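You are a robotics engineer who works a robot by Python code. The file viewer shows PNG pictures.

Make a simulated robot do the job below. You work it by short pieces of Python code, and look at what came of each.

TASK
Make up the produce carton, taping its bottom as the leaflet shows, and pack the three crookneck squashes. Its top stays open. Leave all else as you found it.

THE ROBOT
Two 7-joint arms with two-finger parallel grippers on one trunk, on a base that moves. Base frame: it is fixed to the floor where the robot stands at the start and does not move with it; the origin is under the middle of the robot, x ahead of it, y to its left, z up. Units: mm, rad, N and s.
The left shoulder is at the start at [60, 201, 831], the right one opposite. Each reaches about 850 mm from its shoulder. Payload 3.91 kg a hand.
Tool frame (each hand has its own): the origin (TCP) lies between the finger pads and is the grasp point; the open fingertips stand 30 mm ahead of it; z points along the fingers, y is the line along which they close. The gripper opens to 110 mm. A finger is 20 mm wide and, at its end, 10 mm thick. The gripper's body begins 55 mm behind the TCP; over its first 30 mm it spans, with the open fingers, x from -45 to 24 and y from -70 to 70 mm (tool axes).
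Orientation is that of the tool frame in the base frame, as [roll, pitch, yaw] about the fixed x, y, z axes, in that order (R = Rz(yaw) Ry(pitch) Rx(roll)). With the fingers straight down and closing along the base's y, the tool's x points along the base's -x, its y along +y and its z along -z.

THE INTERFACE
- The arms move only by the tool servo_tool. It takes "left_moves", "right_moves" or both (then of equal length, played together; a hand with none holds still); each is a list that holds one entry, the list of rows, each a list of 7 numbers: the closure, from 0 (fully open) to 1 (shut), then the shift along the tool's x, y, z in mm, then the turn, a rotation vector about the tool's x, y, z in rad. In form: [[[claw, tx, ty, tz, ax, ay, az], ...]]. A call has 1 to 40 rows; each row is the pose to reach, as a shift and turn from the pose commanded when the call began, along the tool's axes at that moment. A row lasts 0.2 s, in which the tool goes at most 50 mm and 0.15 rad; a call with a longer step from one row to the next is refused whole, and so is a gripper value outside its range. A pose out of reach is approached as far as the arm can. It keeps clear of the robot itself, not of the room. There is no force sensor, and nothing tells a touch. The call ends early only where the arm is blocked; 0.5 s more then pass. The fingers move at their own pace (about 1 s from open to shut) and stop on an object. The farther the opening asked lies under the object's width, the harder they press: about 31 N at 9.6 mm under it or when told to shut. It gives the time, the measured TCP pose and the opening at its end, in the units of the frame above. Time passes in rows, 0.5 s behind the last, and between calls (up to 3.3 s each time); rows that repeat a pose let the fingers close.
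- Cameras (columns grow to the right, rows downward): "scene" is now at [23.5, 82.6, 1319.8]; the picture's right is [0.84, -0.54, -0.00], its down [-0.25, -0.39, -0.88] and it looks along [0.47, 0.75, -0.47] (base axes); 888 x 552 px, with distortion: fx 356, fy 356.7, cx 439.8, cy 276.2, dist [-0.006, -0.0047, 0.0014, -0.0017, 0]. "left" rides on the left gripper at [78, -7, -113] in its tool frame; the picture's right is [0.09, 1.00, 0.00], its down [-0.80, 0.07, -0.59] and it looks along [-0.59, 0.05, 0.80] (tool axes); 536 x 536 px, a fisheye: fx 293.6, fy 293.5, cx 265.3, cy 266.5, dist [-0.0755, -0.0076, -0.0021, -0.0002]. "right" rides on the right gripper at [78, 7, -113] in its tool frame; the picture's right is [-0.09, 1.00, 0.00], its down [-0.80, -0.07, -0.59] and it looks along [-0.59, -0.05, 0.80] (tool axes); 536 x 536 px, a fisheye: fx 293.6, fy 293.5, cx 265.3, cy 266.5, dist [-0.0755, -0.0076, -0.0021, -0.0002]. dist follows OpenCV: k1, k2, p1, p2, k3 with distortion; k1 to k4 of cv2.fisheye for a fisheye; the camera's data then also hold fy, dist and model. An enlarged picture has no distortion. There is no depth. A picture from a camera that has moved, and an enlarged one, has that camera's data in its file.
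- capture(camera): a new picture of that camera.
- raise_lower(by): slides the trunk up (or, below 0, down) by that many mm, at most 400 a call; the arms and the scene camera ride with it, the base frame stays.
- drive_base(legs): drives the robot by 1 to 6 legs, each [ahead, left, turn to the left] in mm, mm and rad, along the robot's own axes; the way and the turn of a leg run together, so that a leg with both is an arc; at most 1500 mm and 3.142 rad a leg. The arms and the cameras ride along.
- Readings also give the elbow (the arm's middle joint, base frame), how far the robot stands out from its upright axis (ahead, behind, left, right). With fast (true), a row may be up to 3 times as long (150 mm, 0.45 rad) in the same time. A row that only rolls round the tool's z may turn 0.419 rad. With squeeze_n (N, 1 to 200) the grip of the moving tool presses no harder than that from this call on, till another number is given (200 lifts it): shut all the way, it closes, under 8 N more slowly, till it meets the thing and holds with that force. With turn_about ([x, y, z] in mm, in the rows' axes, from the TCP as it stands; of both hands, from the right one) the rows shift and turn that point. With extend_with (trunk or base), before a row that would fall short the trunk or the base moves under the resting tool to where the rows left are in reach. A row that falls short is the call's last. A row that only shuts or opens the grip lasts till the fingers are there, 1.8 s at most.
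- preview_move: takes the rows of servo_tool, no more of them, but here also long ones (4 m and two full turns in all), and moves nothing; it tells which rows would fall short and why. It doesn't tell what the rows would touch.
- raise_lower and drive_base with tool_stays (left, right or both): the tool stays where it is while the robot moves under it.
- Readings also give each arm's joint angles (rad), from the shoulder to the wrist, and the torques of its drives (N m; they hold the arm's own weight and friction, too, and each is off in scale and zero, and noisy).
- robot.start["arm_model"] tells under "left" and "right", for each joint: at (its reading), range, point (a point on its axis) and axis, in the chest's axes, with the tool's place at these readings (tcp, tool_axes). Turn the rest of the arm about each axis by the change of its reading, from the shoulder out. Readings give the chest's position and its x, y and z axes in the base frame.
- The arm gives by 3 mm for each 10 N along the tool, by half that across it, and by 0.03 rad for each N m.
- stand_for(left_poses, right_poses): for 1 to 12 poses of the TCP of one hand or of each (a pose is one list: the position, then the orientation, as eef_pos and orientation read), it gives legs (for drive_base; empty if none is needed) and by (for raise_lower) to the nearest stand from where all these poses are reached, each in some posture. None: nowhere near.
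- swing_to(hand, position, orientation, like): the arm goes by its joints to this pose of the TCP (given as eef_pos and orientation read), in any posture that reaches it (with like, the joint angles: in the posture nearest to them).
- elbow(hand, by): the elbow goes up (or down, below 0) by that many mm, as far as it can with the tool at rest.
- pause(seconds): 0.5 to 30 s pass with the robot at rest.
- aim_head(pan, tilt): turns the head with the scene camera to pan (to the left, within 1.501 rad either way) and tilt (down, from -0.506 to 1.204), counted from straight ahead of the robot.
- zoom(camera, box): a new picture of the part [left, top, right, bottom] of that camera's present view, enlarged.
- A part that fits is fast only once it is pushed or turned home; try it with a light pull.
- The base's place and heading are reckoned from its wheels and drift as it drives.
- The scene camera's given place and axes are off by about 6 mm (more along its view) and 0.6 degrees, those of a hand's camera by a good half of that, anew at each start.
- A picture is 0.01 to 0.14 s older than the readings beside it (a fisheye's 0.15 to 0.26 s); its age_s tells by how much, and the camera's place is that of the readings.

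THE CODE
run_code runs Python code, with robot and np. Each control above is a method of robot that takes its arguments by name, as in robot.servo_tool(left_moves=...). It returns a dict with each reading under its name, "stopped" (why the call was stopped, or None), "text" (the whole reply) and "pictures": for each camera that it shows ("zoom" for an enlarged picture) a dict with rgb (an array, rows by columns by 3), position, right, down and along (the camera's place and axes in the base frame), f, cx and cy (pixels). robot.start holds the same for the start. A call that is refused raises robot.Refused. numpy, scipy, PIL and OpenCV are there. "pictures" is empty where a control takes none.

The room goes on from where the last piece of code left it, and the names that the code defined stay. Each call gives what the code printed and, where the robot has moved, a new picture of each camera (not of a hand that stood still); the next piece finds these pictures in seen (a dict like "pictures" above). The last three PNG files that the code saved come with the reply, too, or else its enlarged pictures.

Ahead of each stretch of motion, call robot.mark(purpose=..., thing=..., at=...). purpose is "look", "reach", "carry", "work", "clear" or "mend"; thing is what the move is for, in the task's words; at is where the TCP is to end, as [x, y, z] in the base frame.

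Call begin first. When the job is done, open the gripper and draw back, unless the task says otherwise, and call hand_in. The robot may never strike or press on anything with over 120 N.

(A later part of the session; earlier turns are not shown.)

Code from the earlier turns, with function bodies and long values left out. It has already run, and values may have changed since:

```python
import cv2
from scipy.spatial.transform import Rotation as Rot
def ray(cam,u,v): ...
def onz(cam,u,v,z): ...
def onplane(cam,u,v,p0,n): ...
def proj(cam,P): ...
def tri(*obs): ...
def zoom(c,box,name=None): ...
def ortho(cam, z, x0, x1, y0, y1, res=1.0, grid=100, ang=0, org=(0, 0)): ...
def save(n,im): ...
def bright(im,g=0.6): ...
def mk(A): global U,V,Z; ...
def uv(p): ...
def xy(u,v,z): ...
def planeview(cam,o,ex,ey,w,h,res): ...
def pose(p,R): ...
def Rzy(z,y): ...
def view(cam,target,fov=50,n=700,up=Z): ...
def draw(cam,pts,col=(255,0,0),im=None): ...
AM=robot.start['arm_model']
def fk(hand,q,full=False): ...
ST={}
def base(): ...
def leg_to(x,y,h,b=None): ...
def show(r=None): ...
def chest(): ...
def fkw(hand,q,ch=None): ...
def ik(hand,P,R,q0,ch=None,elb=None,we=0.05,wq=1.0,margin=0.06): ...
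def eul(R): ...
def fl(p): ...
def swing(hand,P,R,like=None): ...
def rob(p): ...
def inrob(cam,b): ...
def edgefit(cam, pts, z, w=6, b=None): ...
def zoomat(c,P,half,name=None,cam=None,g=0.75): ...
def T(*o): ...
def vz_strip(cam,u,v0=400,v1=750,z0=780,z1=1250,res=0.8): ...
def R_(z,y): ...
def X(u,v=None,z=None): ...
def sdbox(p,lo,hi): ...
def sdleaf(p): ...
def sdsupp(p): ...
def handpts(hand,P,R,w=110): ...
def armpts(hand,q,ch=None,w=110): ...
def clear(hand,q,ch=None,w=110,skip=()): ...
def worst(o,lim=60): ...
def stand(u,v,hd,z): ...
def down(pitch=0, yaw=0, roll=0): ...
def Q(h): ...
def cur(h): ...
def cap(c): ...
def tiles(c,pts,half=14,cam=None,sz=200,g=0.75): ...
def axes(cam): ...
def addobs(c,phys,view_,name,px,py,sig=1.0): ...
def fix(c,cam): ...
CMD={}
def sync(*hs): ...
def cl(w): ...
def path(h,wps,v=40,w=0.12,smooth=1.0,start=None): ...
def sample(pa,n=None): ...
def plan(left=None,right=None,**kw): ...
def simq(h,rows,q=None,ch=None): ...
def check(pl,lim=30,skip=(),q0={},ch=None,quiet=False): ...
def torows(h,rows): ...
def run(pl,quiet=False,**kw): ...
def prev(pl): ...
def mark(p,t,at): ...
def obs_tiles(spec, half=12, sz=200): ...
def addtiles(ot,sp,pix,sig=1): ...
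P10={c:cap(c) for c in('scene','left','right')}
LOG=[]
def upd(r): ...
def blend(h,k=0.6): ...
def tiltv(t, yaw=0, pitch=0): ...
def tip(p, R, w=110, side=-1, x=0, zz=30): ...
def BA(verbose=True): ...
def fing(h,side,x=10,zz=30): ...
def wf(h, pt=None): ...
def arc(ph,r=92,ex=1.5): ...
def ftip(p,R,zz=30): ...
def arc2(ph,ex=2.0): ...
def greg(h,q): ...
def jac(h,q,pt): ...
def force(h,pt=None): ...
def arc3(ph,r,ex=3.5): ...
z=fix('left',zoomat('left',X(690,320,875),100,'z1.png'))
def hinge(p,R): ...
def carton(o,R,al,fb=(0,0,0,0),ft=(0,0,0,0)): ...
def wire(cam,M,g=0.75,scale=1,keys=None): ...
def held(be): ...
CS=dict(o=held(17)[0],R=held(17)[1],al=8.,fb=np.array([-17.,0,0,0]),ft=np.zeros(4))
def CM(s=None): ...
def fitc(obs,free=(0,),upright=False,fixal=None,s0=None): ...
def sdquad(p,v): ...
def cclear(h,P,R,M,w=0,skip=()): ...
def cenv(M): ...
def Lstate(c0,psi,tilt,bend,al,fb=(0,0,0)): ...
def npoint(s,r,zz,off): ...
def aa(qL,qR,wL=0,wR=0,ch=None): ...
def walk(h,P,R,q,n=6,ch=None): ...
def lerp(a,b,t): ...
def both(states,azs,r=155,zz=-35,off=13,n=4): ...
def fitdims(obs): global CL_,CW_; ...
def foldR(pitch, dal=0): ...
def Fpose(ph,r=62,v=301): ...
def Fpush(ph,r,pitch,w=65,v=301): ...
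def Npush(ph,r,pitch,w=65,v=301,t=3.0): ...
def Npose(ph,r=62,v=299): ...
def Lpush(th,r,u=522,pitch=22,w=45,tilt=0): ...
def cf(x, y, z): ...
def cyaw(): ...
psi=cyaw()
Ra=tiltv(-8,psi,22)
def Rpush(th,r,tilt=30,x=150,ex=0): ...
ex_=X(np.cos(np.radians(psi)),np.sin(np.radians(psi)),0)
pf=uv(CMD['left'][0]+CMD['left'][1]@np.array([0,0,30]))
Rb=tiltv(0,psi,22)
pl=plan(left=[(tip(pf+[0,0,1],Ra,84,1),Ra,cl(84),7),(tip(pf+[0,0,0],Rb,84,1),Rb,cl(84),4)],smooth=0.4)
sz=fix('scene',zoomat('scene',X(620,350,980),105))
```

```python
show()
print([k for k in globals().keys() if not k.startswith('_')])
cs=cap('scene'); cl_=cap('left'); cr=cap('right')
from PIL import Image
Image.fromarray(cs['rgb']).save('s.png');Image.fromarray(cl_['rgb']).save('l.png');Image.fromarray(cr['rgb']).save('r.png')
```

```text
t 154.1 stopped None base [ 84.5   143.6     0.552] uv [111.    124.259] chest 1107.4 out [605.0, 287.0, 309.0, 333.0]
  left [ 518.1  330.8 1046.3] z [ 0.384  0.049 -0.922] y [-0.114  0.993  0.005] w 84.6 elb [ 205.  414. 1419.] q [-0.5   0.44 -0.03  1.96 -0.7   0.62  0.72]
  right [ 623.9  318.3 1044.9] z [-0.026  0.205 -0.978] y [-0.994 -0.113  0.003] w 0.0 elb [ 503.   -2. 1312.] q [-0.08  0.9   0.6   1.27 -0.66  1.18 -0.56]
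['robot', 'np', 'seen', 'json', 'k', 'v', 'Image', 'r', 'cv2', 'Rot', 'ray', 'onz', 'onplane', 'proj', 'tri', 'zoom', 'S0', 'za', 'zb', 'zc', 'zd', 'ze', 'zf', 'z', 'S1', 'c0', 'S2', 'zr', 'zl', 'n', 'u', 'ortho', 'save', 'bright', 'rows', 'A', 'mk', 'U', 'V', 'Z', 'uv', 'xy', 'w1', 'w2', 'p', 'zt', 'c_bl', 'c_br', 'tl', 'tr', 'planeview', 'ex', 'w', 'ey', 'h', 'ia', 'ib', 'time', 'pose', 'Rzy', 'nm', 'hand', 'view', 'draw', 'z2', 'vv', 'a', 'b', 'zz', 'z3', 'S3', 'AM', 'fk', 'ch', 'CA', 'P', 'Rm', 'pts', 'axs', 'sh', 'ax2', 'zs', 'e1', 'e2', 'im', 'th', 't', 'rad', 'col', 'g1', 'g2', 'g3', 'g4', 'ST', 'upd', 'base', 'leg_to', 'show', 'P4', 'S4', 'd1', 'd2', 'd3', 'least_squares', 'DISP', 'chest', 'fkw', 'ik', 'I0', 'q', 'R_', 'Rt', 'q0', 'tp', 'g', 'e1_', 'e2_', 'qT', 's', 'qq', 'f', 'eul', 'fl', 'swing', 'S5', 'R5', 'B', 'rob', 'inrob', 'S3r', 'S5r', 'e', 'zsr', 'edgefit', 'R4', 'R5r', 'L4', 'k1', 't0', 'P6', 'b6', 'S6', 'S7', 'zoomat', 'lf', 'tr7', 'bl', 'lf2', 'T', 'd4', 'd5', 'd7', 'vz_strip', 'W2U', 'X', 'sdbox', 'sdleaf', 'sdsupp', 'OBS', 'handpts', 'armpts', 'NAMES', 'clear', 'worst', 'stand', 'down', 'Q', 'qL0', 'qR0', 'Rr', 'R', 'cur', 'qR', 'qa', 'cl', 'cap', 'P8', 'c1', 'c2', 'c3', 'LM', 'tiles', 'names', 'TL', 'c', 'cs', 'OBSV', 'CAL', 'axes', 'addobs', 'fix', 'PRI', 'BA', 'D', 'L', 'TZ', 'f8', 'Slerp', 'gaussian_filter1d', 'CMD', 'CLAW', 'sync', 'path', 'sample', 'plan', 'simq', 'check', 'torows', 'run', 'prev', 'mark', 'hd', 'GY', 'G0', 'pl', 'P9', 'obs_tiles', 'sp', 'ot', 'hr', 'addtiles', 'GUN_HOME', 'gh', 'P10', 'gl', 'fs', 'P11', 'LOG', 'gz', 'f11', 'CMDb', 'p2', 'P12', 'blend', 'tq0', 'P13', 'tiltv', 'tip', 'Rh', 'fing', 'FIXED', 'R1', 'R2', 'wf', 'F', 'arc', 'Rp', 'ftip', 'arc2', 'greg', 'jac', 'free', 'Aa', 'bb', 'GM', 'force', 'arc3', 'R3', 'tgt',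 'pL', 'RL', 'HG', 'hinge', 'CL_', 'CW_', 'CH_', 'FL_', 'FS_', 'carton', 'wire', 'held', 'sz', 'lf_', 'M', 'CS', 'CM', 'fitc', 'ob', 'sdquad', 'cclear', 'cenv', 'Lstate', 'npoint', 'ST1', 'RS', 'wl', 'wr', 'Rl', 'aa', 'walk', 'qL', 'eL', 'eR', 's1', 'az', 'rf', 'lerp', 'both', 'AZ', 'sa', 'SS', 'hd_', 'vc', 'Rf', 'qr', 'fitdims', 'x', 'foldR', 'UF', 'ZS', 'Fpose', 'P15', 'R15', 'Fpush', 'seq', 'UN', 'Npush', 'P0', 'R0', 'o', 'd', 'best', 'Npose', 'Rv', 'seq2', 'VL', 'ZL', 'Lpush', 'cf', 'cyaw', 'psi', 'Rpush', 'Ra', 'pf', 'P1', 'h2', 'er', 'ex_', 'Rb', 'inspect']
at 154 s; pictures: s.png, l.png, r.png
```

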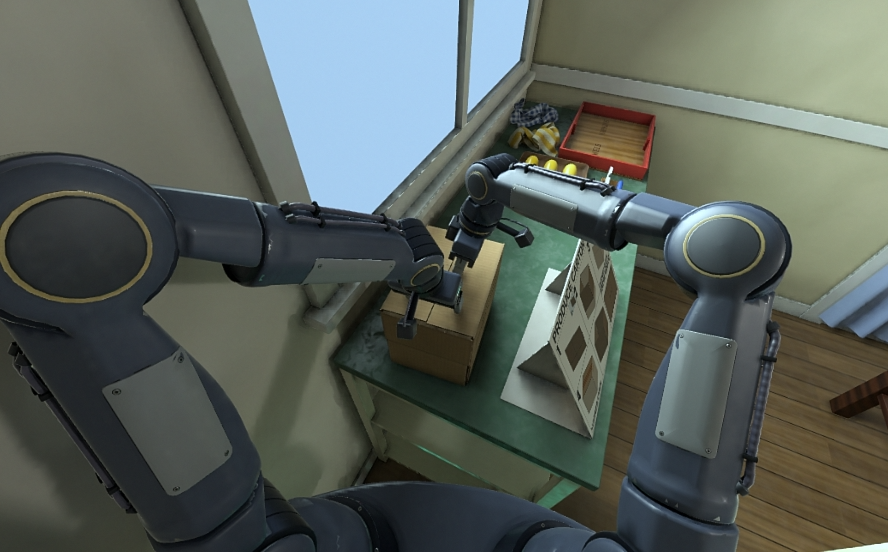

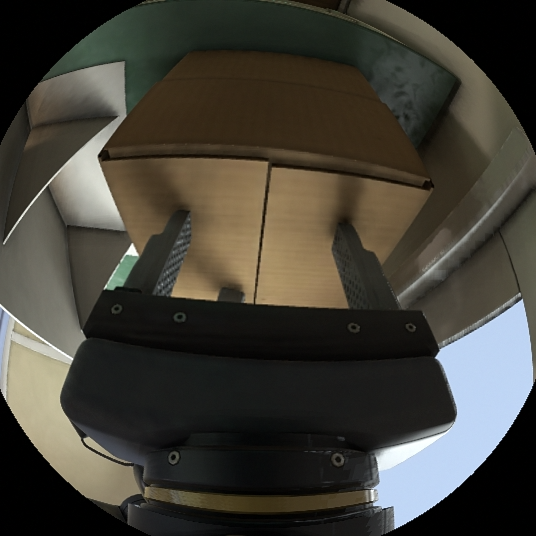

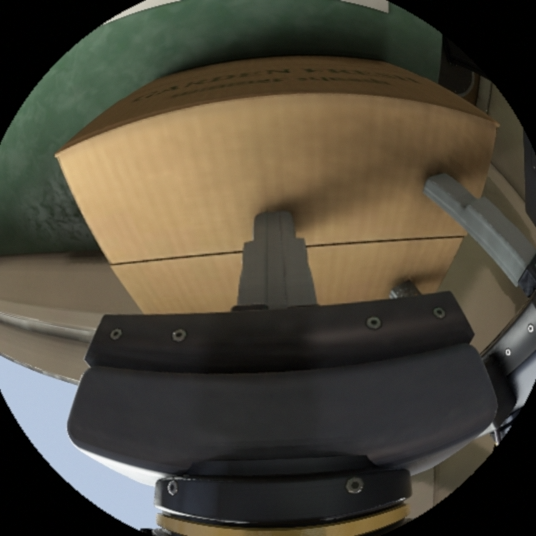

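```python
import os; print(sorted(os.listdir('.')))
print(ST.keys())
for h in ('left','right'): print(h,{k:np.round(v,2).tolist() for k,v in AM[h].items()})
sL=fix('left',cl_);sR=fix('right',cr);sS=fix('scene',cs)
save('a.png',wire(sL,CM(),keys='w',scale=2));save('b.png',wire(sR,CM(),keys='w',scale=2))
z=zoomat('scene',X(600,340,960),95,None,sS);save('c.png',wire(fix('scene',z),CM(),keys='w'))
```

```text
['.link', '.mark', '.new', '.shown', 'l.png', 'now.json', 'pics', 'printed.txt', 'r.png', 's.png', 'z1.png', 'z2.png', 'z3.png']
dict_keys(['stopped', 'time_s', 'left_eef_pos', 'left_orientation', 'left_gripper_width', 'left_joint angles', 'left_joint torques', 'left_elbow', 'right_eef_pos', 'right_orientation', 'right_gripper_width', 'right_joint angles', 'right_joint torques', 'right_elbow', 'trunk travel left (down, up)', 'robot x, y, heading', 'stands out', 'chest position', 'chest axes', 'head pan, tilt', 'stopped in leg 1', "left joints allow a turn about the tool's z of", "right joints allow a turn about the tool's z of"])
Traceback (most recent call last):
  File "code112", line 4, in <module>
    for h in ('left','right'): print(h,{k:np.round(v,2).tolist() for k,v in AM[h].items()})
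                                          ~~~~~~~~^^^^^
numpy._core._exceptions._UFuncOutputCastingError: Cannot cast ufunc 'multiply' output from dtype('float64') to dtype('bool') with casting rule 'same_kind'
at 154 s; pictures: none, as the robot has not moved
```

```python
print(sorted(os.listdir('pics'))[:10],len(os.listdir('pics')))
for h in ('left','right'): print(h,AM[h]['range'])
sL=fix('left',cl_);sR=fix('right',cr);sS=fix('scene',cs)
save('a.png',wire(sL,CM(),keys='w',scale=2));save('b.png',wire(sR,CM(),keys='w',scale=2))
z=zoomat('scene',X(600,340,960),95,None,sS);zS=fix('scene',z);save('c.png',wire(zS,CM(),keys='w'))
```

```text
['000_left.json', '000_left.png', '000_right.json', '000_right.png', '000_scene.json', '000_scene.png', '001_left.json', '001_left.png', '001_right.json', '001_right.png'] 746
left [[-2.25147, 2.25147], [-1.46608, 2.05949], [-2.56563, 2.56563], [0.03491, 2.6529], [-2.86234, 2.86234], [-2.00713, 2.00713], [-3.00197, 3.00197]]
right [[-2.25147, 2.25147], [-1.46608, 2.05949], [-2.56563, 2.56563], [0.03491, 2.6529], [-2.86234, 2.86234], [-2.00713, 2.00713], [-3.00197, 3.00197]]
at 154 s; pictures: a.png, b.png, c.png
```

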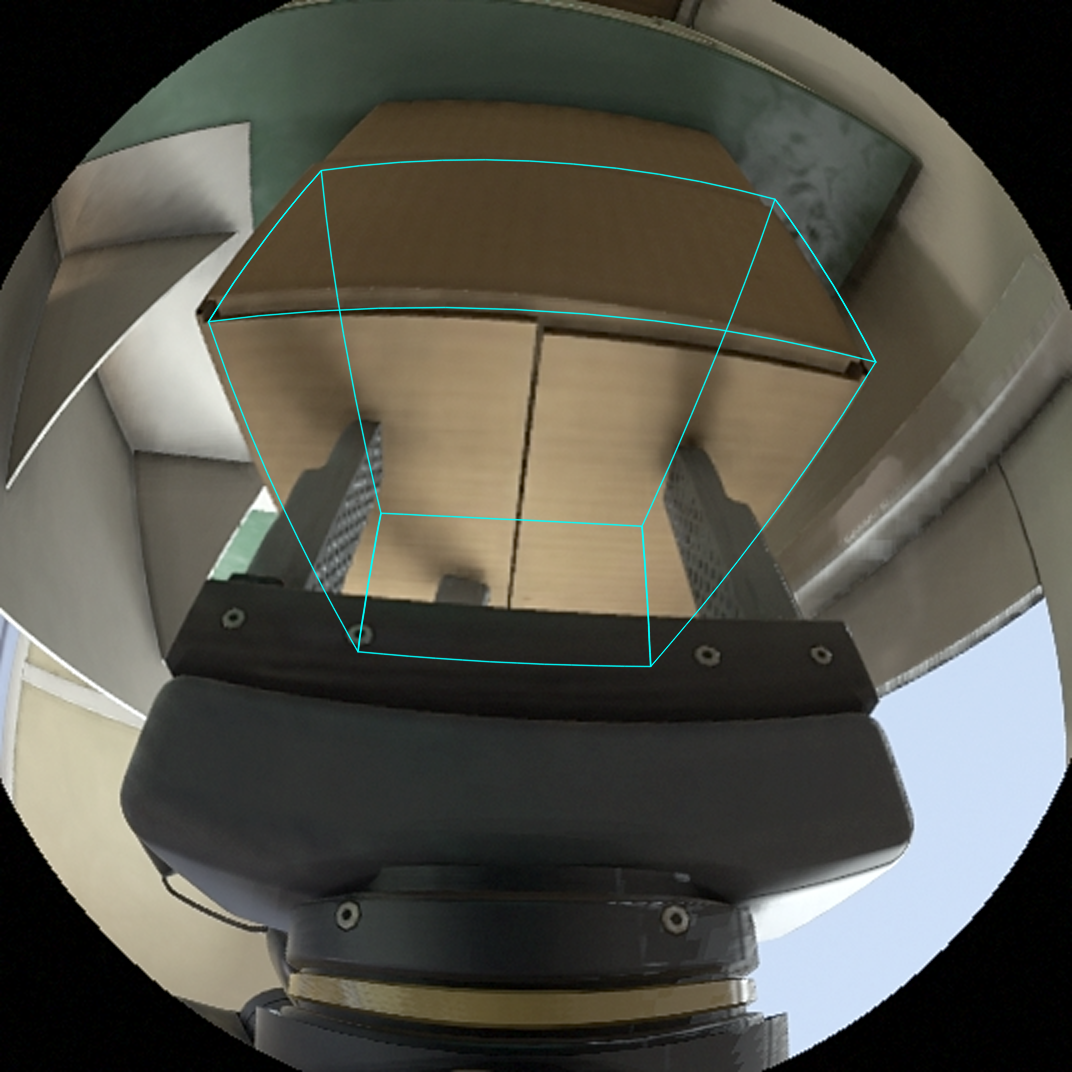

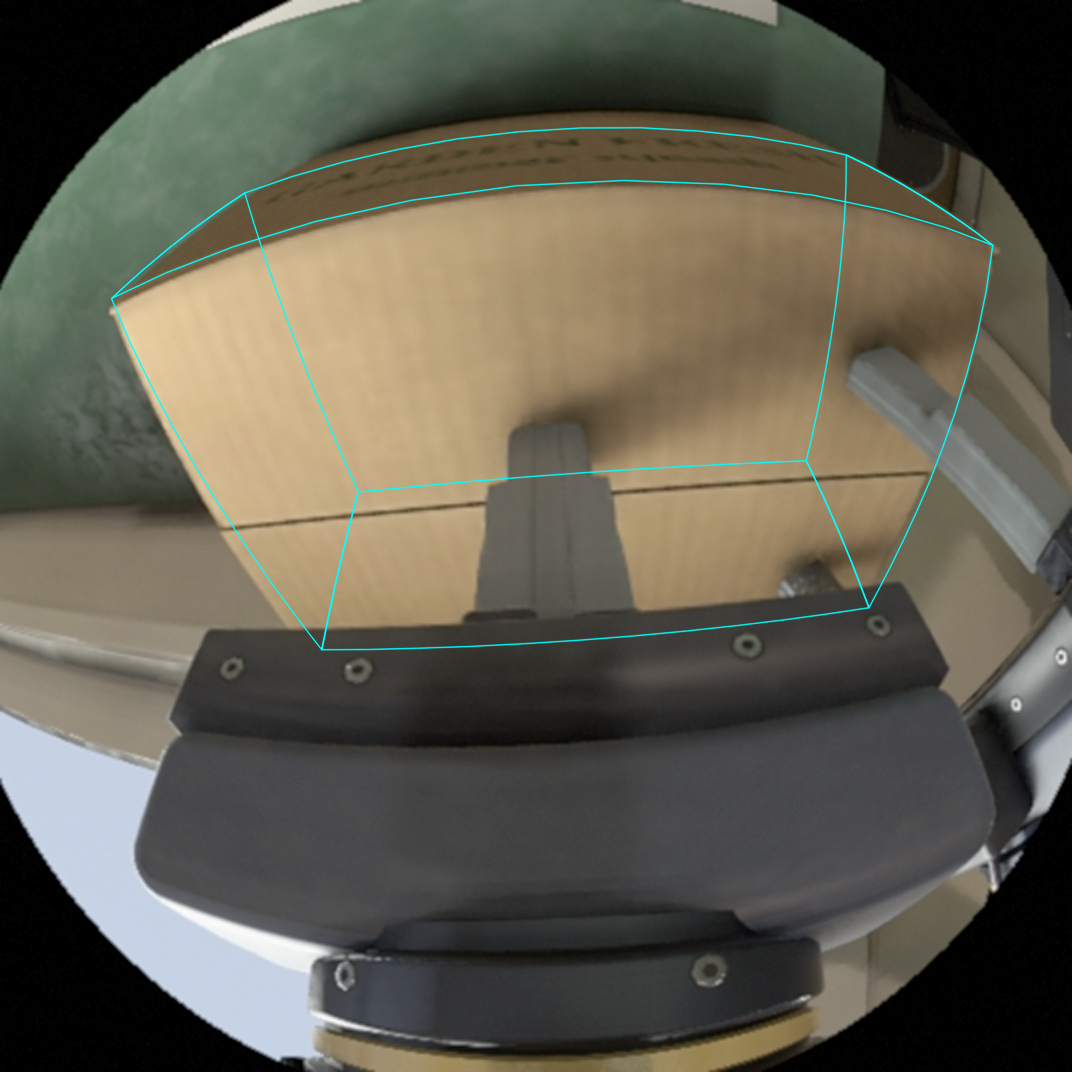

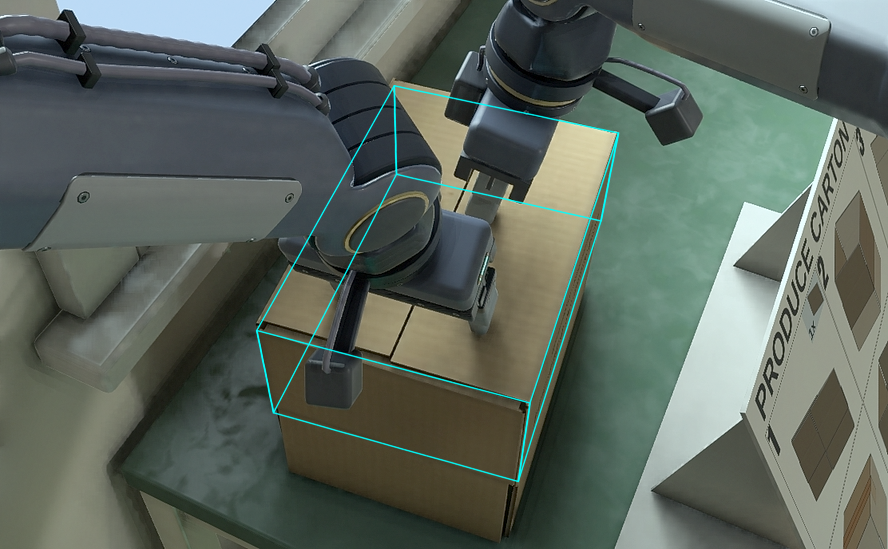

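```python
h2=lambda x,y:((x+.5)/2-.5,(y+.5)/2-.5)
print('seam near',T((sL,*h2(541,325)),(sR,*h2(927,473)),(zS,391,358)))
print('near right',T((sL,*h2(198,315)),(sR,*h2(998,252)),(zS,529,405)))
print('far right',T((sR,*h2(110,312)),(zS,617,131)))
print('near left',T((sL,*h2(874,368)),(zS,257,325)))
for nm,c,p in [('seam far',sR,h2(221,529)),('seam near R',sR,h2(927,473)),('seam near L',sL,h2(541,325)),('seam L mid',sL,h2(512,605)),('far left',zS,(393,80)),('Nwall top mid',sL,h2(541,291))]:
    print(nm,uv(onz(c,*p,1016)).round(1))
print(force('left'),wf('left'),force('right'),wf('right'))
z=zoomat('scene',X(780,30,930),60,'a.png',sS)
import glob,json
print(open('pics/005_scene.json').read()[:600])
```

```text
seam near (array([ 485.9,  324.6, 1015.5]), [2.2, 2.0, 0.4])
near right (array([ 491.7,  233.5, 1015.2]), [1.6, 1.7, 0.3])
far right (array([ 738.6,  261.8, 1025.2]), [1.0, 1.0])
near left (array([ 471.5,  416. , 1013. ]), [0.5, 0.5])
seam far [ 737.9  357.9 1016. ]
seam near R [ 486.3  326.4 1016. ]
seam near L [ 484.5  322.4 1016. ]
seam L mid [ 643.8  342.7 1016. ]
far left [ 724.9  444.7 1016. ]
Nwall top mid [ 474.4  320.3 1016. ]
[  1.   -0.8 -10.2] [-2.7 -1.2 -1.2] [-0.1 -0.2  0.9] [ 0.1 -0.2 -0. ]
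Traceback (most recent call last):
  File "code114", line 12, in <module>
    print(open('pics/005_scene.json').read()[:600])
          ~~~~^^^^^^^^^^^^^^^^^^^^^^^
FileNotFoundError: [Errno 2] No such file or directory: 'pics/005_scene.json'
at 154 s; pictures: a.png
```

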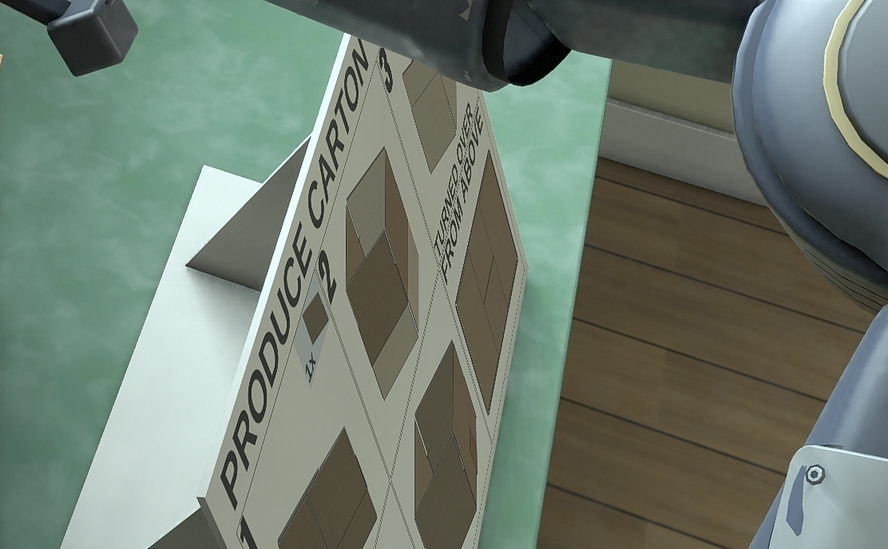

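```python
fs_=sorted(glob.glob('pics/*.png'));print([os.path.basename(f)[:-4] for f in fs_])
zf_=[f for f in fs_ if 'zoom' in f][:80]
def sheet(files,w=220,cols=8):
    ims=[]
    for f in files:
        im=np.array(Image.open(f).convert('RGB'));h=int(w*552/888)
        t=np.zeros((h,w,3),np.uint8);s=min(w/im.shape[1],h/im.shape[0]);r=cv2.resize(im,None,fx=s,fy=s,interpolation=cv2.INTER_AREA);t[:r.shape[0],:r.shape[1]]=r[:h,:w]
        cv2.putText(t,os.path.basename(f)[:-4],(2,12),0,0.45,(255,255,0),1);ims.append(t)
    while len(ims)%cols: ims.append(ims[0]*0)
    return np.vstack([np.hstack(ims[i:i+cols]) for i in range(0,len(ims),cols)])
save('a.png',sheet(zf_))
```

```text
['000_left', '000_right', '000_scene', '001_left', '001_right', '001_scene', '002_zoom', '003_zoom', '004_zoom', '005_zoom', '006_zoom', '007_zoom', '008_zoom', '009_zoom', '010_zoom', '012_left', '012_right', '012_scene', '014_left', '014_right', '014_scene', '015_zoom', '016_zoom', '025_left', '025_right', '025_scene', '026_zoom', '027_zoom', '028_zoom', '030_scene', '031_left', '031_right', '031_scene', '032_zoom', '033_zoom', '034_zoom', '035_zoom', '036_zoom', '039_left', '039_right', '039_scene', '040_zoom', '041_zoom', '042_zoom', '044_left', '044_right', '044_scene', '045_zoom', '046_zoom', '048_left', '048_right', '048_scene', '050_left', '050_right', '050_scene', '052_scene', '053_zoom', '054_zoom', '055_left', '055_right', '055_scene', '056_zoom', '057_zoom', '058_zoom', '059_zoom', '060_zoom', '062_left', '062_right', '062_scene', '067_left', '067_right', '067_scene', '068_scene', '069_left', '070_right', '071_zoom', '072_zoom', '073_zoom', '074_zoom', '075_zoom', '076_zoom', '077_zoom', '078_zoom', '079_zoom', '080_zoom', '081_zoom', '082_zoom', '083_zoom', '084_zoom', '085_zoom', '086_zoom',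 '087_zoom', '088_zoom', '089_zoom', '090_zoom', '091_zoom', '092_zoom', '093_zoom', '094_zoom', '096_left', '096_right', '096_scene', '098_scene', '099_left', '100_right', '101_left', '101_right', '101_scene', '102_scene', '103_left', '104_right', '105_zoom', '106_zoom', '107_zoom', '108_zoom', '109_zoom', '110_zoom', '111_zoom', '112_zoom', '113_zoom', '114_zoom', '115_zoom', '116_zoom', '117_zoom', '118_zoom', '119_zoom', '122_right', '124_left', '124_right', '124_scene', '125_scene', '126_left', '127_right', '128_zoom', '129_zoom', '132_right', '133_left', '133_right', '133_scene', '134_zoom', '135_scene', '136_zoom', '138_scene', '139_left', '140_right', '141_left', '141_right', '141_scene', '142_scene', '143_left', '144_zoom', '145_zoom', '146_zoom', '147_zoom', '148_zoom', '149_zoom', '150_zoom', '151_zoom', '152_zoom', '153_zoom', '154_zoom', '156_left', '157_zoom', '158_left', '158_right', '158_scene', '160_scene', '161_left', '162_left', '162_right', '162_scene', '163_zoom', '165_left', '166_zoom', '167_scene', '168_zoom', '169_left', '169_right', '169_scene', '170_scene', '171_left', '172_zoom', '173_zoom', '174_zoom', '175_zoom', '176_zoom', '177_zoom', '178_zoom', '179_zoom', '180_zoom', '181_zoom', '182_zoom', '184_left', '185_zoom', '186_scene', '187_zoom', '188_left', '188_right', '188_scene', '189_left', '190_zoom', '191_right', '192_zoom', '194_left', '195_zoom', '196_scene', '197_zoom', '198_left', '198_right', '198_scene', '200_left', '201_zoom', '202_left', '202_right', '202_scene', '205_left', '206_zoom', '207_left', '207_right', '207_scene', '209_left', '210_zoom', '211_scene', '212_zoom', '213_left', '213_right', '213_scene', '215_left', '215_right', '215_scene', '217_left', '218_zoom', '219_right', '220_zoom', '221_left', '221_right', '221_scene',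 '223_left', '224_zoom', '225_right', '226_zoom', '227_left', '227_right', '227_scene', '228_scene', '229_zoom', '231_left', '232_zoom', '233_right', '234_zoom', '235_left', '235_right', '235_scene', '238_left', '238_right', '238_scene', '241_left', '241_right', '241_scene', '242_scene', '243_zoom', '244_left', '246_scene', '247_zoom', '248_left', '249_right', '250_left', '250_right', '250_scene', '253_scene', '254_zoom', '255_left', '255_right', '255_scene', '257_scene', '258_zoom', '259_left', '259_right', '259_scene', '261_scene', '262_zoom', '263_left', '264_left', '264_right', '264_scene', '266_left', '266_right', '266_scene', '267_scene', '268_zoom', '269_left', '270_left', '271_zoom', '275_scene', '276_zoom', '277_left', '277_right', '277_scene', '278_right', '282_scene', '283_zoom', '284_left', '284_right', '284_scene', '286_scene', '287_zoom', '288_left', '288_right', '288_scene', '290_scene', '291_zoom', '292_left', '292_right', '292_scene', '293_right', '294_right', '295_zoom', '298_scene', '299_zoom', '300_left', '300_right', '300_scene', '302_scene', '303_zoom', '304_left', '305_left', '305_right', '305_scene', '307_scene', '308_zoom', '309_left', '309_right', '309_scene', '310_left', '312_scene', '313_zoom', '314_left', '314_right', '314_scene', '315_left', '316_right', '318_scene', '319_zoom', '320_right', '321_zoom', '322_left', '322_right', '322_scene', '323_right', '324_left', '326_scene', '327_zoom', '328_left', '328_right', '328_scene', '330_scene', '331_zoom', '332_left', '333_left', '334_zoom', '335_left', '335_right', '335_scene', '338_left', '339_zoom', '340_scene', '341_zoom', '342_left', '342_right', '342_scene', '343_scene', '344_left', '345_right', '346_zoom', '347_zoom']
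at 154 s; pictures: a.png
```

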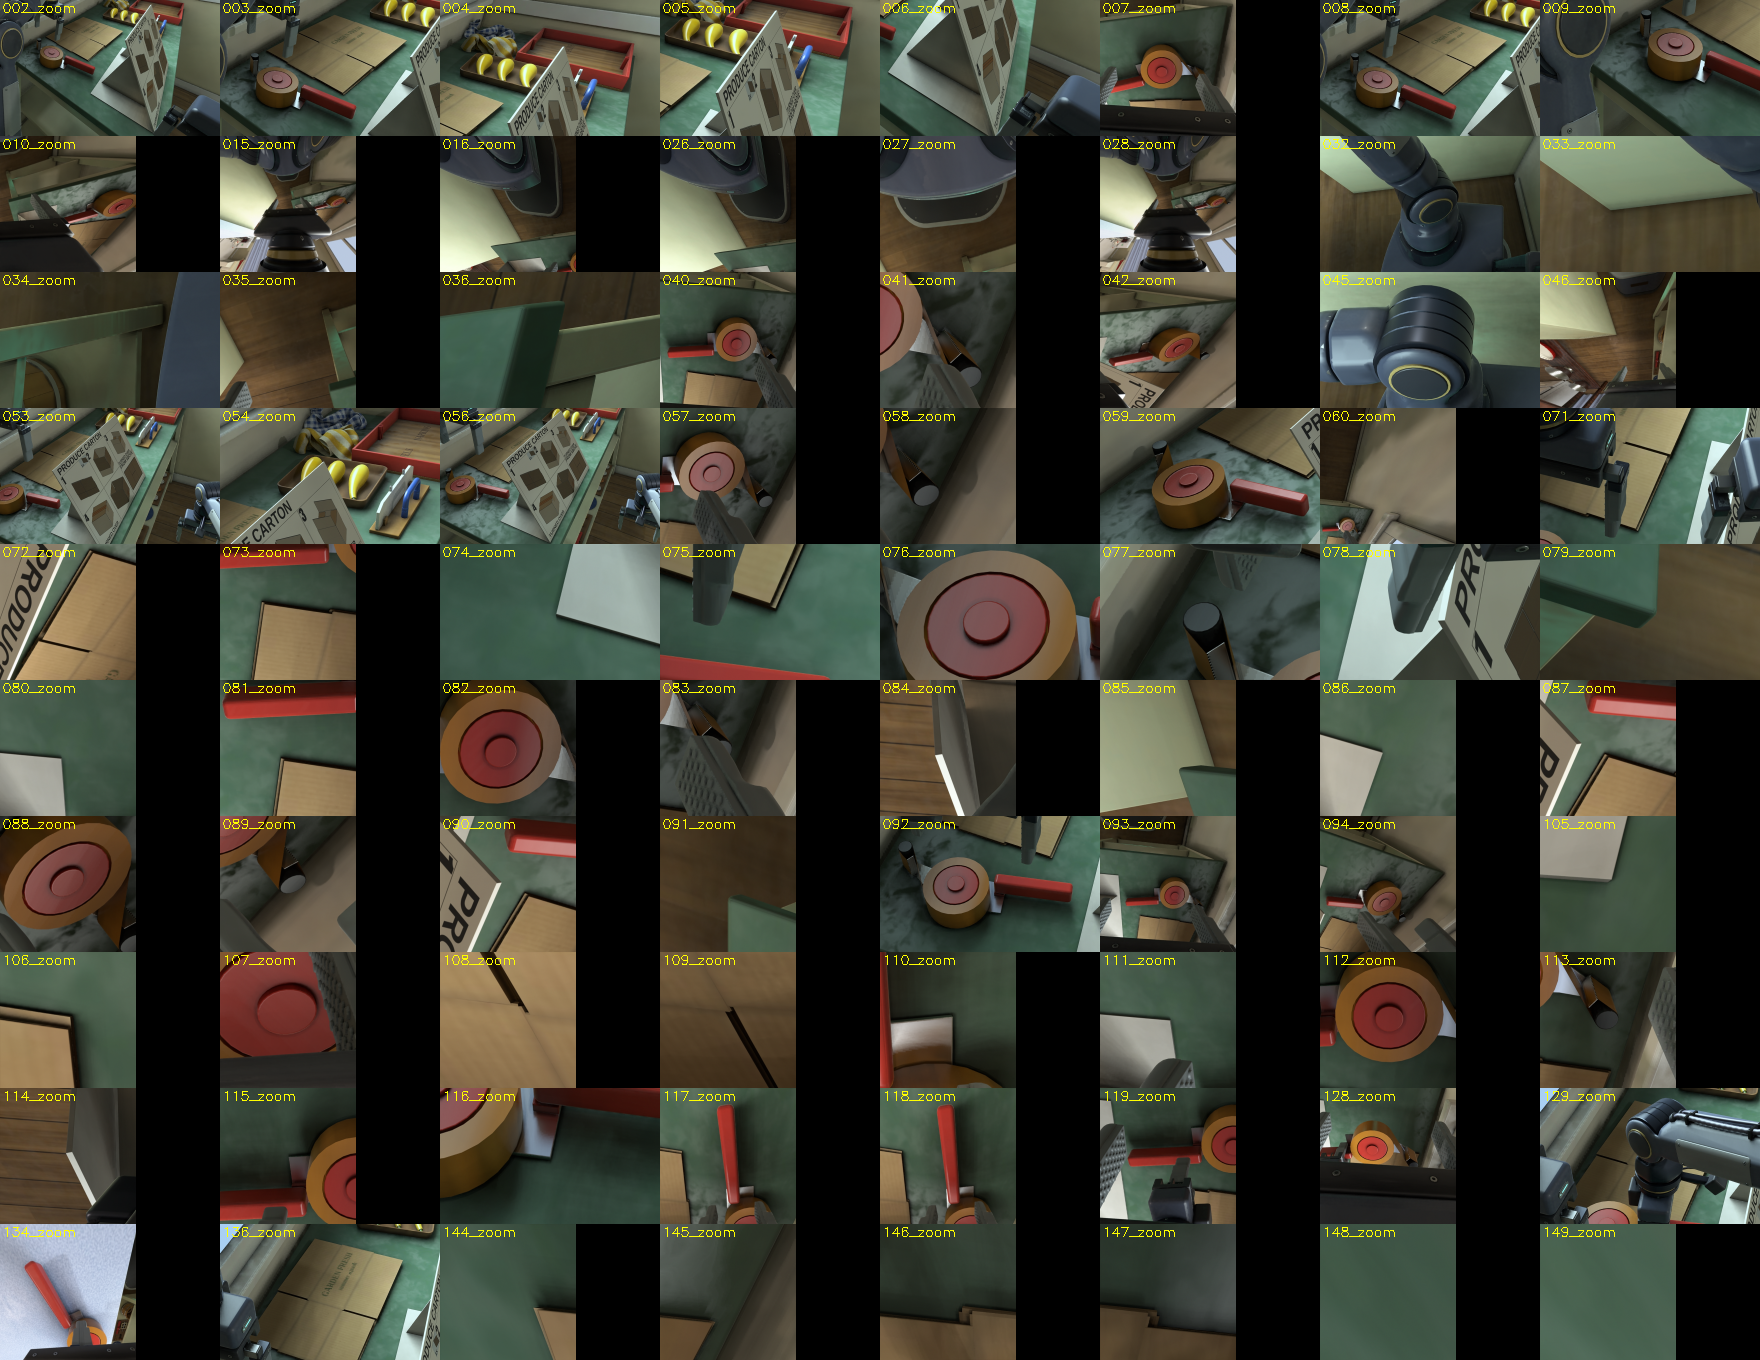

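View pics/056_zoom.png

```text
The path pics/056_zoom.png is not an absolute path, it should start with `/`. Maybe you meant /pics/056_zoom.png?
```

```python
ld=lambda n:np.array(Image.open('pics/%s.png'%n).convert('RGB'))
save('a.png',cv2.resize(bright(ld('056_zoom'),0.7)[:,150:700],None,fx=2,fy=2,interpolation=cv2.INTER_CUBIC))
save('b.png',np.vstack([np.hstack([bright(ld(n),0.55) for n in ('113_zoom','089_zoom','058_zoom')]),np.hstack([bright(ld(n),0.55) for n in ('041_zoom','128_zoom','134_zoom')])]))
save('c.png',np.vstack([np.hstack([bright(ld(n),0.55) for n in ('077_zoom','092_zoom')]),np.hstack([bright(ld(n),0.55) for n in ('059_zoom','009_zoom')])]))
```

```text
at 154 s; pictures: a.png, b.png, c.png
```

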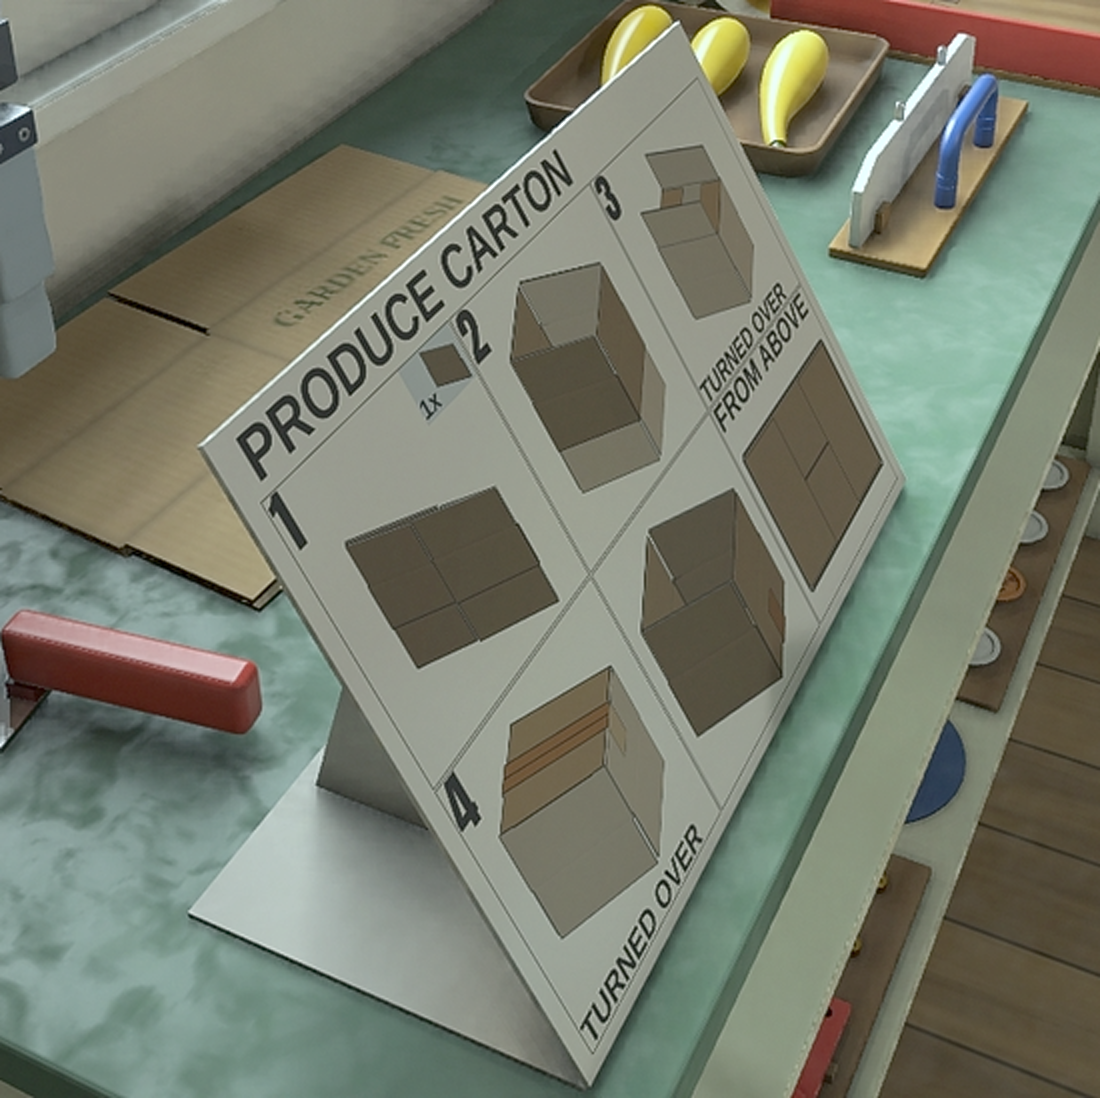

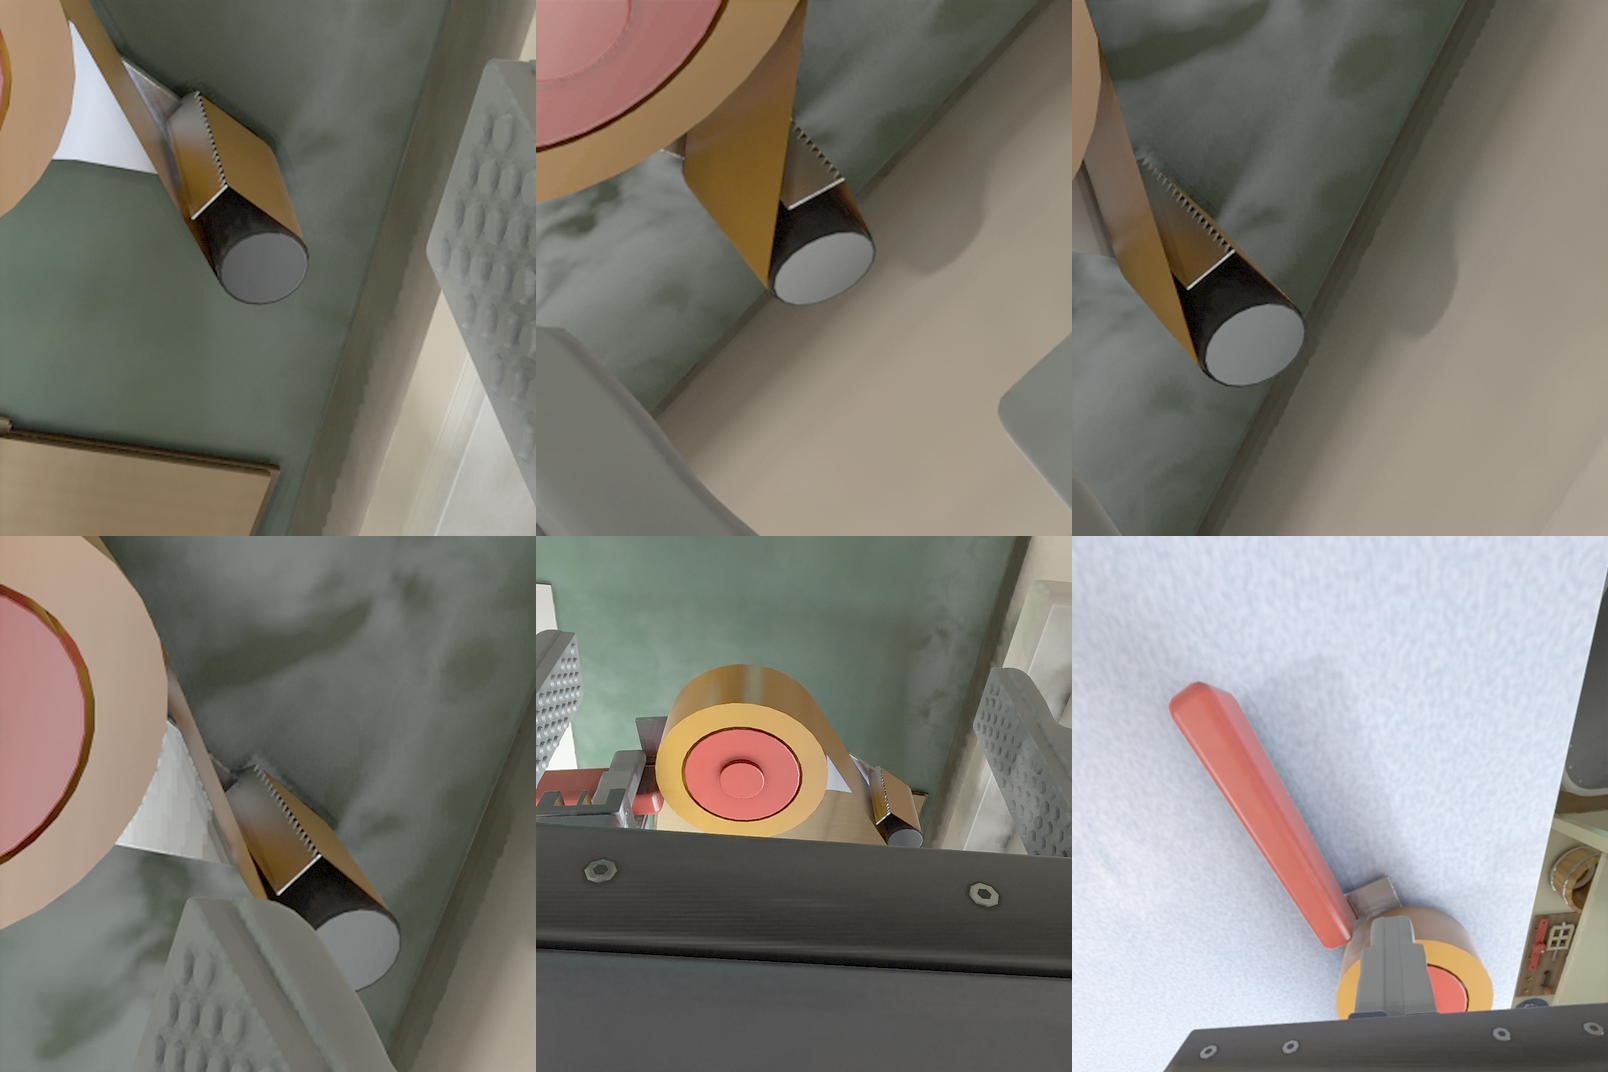

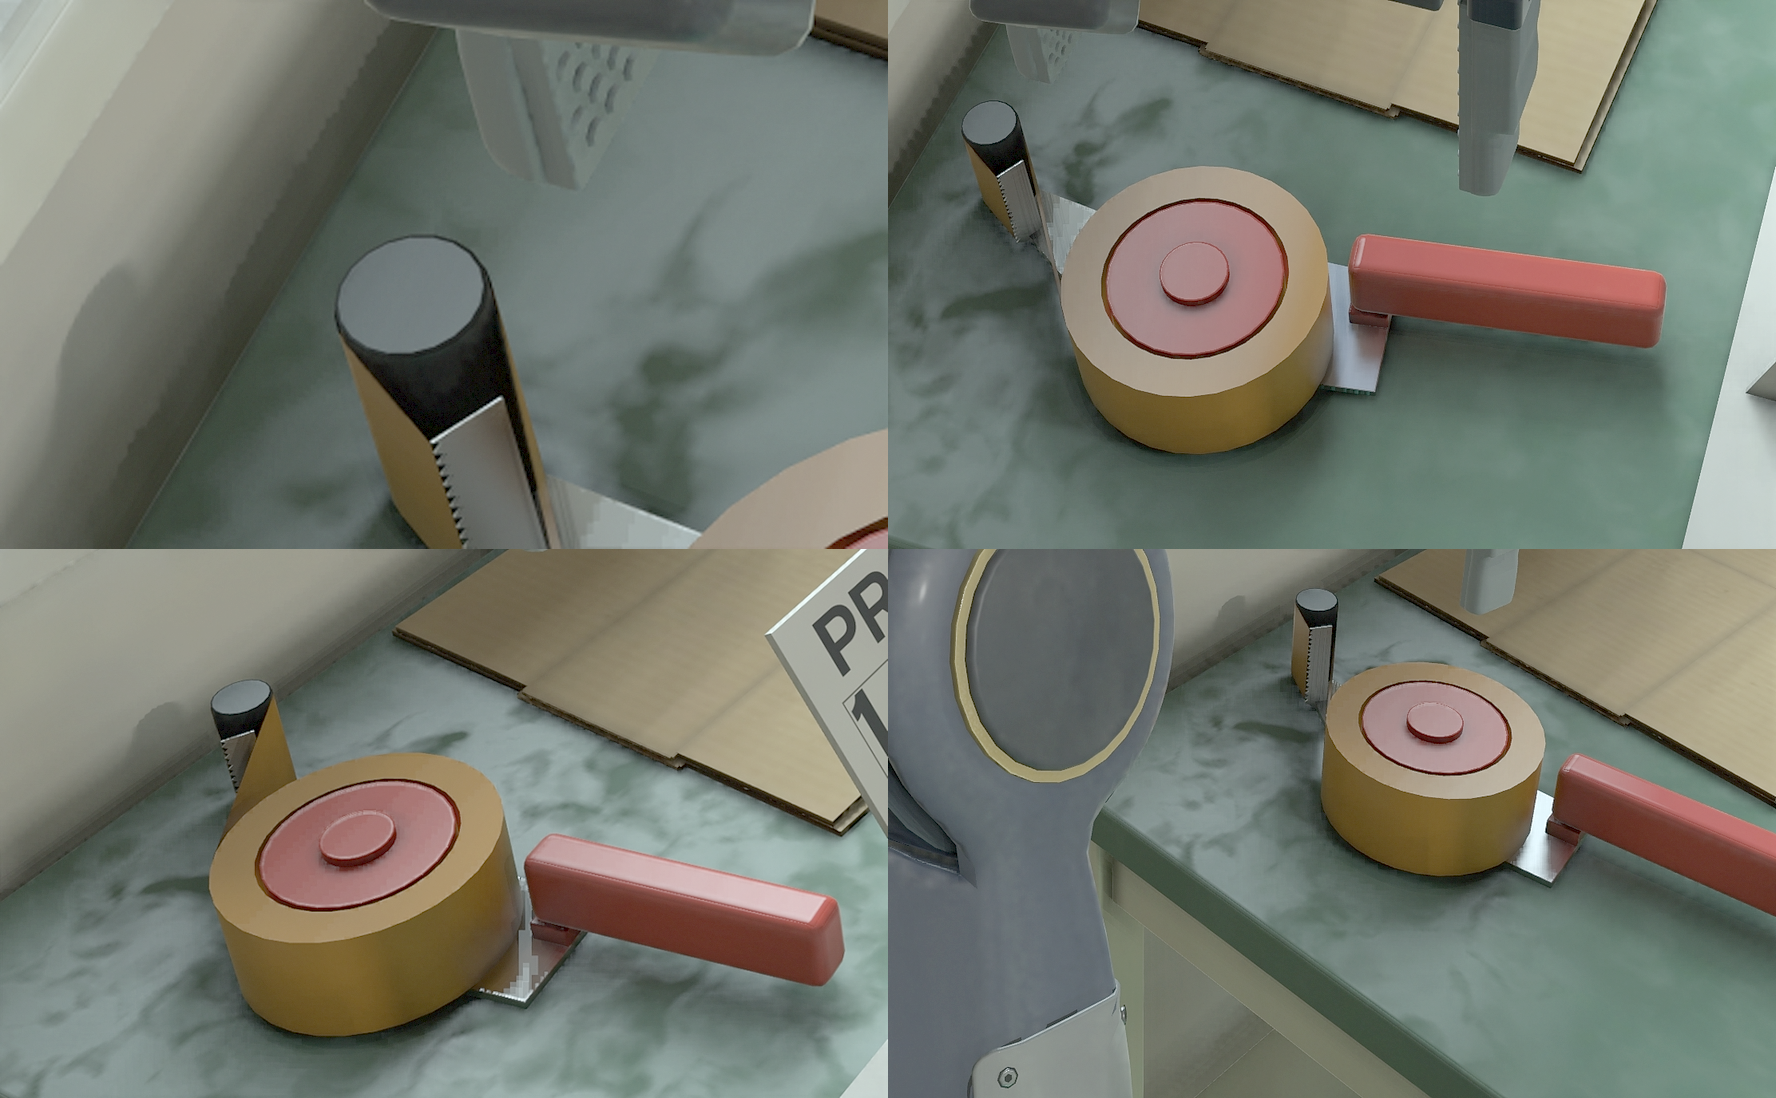

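```python
save('a.png',np.vstack([np.hstack([bright(ld(n),0.7) for n in ('122_right','124_right','127_right')]),np.hstack([bright(ld(n),0.7) for n in ('132_right','133_right','124_left')])]))
for i,l in enumerate(LOG[:12]):
    print(i,round(l['time_s'],1),uv(l['right_eef_pos']).round(),l['right_gripper_width'],np.round(l['right_joint torques'],2),l['stopped'])
for n in ('122_right','124_right','127_right','132_right','133_right'):
    print(n,open('pics/%s.json'%n).read()[:400])
print(P10['text'][:900] if 'text' in P10 else P10.keys())
```

```text
0 58.8 [ 399.  -60. 1202.] 0.1 [-1.18 -3.03  1.81 -6.47 -0.08  0.04 -0.02] None
1 60.2 [ 398.  -60. 1202.] 0.1 [-1.32 -2.4   1.97 -6.77 -0.09  0.09  0.05] None
2 62.7 [ 399.  -60. 1202.] 0.1 [-1.46 -2.24  1.96 -6.65 -0.07  0.04  0.02] None
3 65.6 [ 399.  -60. 1202.] 0.1 [-1.36 -3.13  2.2  -6.52 -0.06  0.06  0.01] None
4 67.7 [ 399.  -60. 1202.] 0.1 [-1.52 -2.63  2.24 -6.45 -0.05  0.07  0.01] None
5 69.7 [ 399.  -60. 1202.] 0.1 [-1.37 -3.04  2.08 -6.46 -0.07  0.07  0.03] None
6 70.8 [ 399.  -60. 1202.] 0.1 [-1.45 -2.61  2.29 -6.65 -0.04  0.09  0.02] None
7 71.3 [ 399.  -60. 1202.] 0.1 [-1.26 -2.73  2.02 -6.65 -0.09  0.07  0.03] None
8 71.9 [ 399.  -60. 1202.] 0.1 [-1.11 -2.12  1.9  -6.91 -0.04  0.03  0.03] None
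9 73.4 [ 399.  -61. 1202.] 0.1 [-1.18 -2.58  2.19 -6.37 -0.07  0.06  0.04] None
10 77.8 [483. 315. 862.] 0.1 [ -4.62 -13.23   3.92  -2.43  -0.37  -0.03   0.05] None
11 79.5 [484. 314. 861.] 0.1 [ -4.37 -13.83   3.44  -3.19  -0.16   0.22  -0.01] None
122_right {"position": [523.1, 326.8, 973.6], "right": [-0.968, -0.2508, 0.0001], "down": [-0.2011, 0.7759, 0.598], "along": [-0.1501, 0.5789, -0.8015], "f": 293.6, "cx": 265.3, "cy": 266.5, "fy": 293.5, "dist": [-0.0755, -0.0076, -0.0021, -0.0002], "model": "fisheye", "age_s": 0.234}
124_right {"position": [524.3, 286.6, 1124.4], "right": [-0.9679, -0.2514, -0.0014], "down": [-0.2037, 0.781, 0.5903], "along": [-0.1472, 0.5717, -0.8072], "f": 293.6, "cx": 265.3, "cy": 266.5, "fy": 293.5, "dist": [-0.0755, -0.0076, -0.0021, -0.0002], "model": "fisheye", "age_s": 0.237}
127_right {"position": [524.3, 286.6, 1124.4], "right": [-0.9679, -0.2514, -0.0014], "down": [-0.2037, 0.781, 0.5903], "along": [-0.1472, 0.5717, -0.8072], "f": 293.6, "cx": 265.3, "cy": 266.5, "fy": 293.5, "dist": [-0.0755, -0.0076, -0.0021, -0.0002], "model": "fisheye", "age_s": 0.237}
132_right {"position": [303.1, -544.7, 1277.2], "right": [-0.1073, 0.9942, 0.0011], "down": [0.8013, 0.0858, 0.5921], "along": [0.5886, 0.0645, -0.8058], "f": 293.6, "cx": 265.3, "cy": 266.5, "fy": 293.5, "dist": [-0.0755, -0.0076, -0.0021, -0.0002], "model": "fisheye", "age_s": 0.222}
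133_right {"position": [303.1, -544.7, 1277.2], "right": [-0.1073, 0.9942, 0.0011], "down": [0.8013, 0.0858, 0.5921], "along": [0.5886, 0.0645, -0.8058], "f": 293.6, "cx": 265.3, "cy": 266.5, "fy": 293.5, "dist": [-0.0755, -0.0076, -0.0021, -0.0002], "model": "fisheye", "age_s": 0.222}
dict_keys(['scene', 'left', 'right'])
at 154 s; pictures: a.png
```

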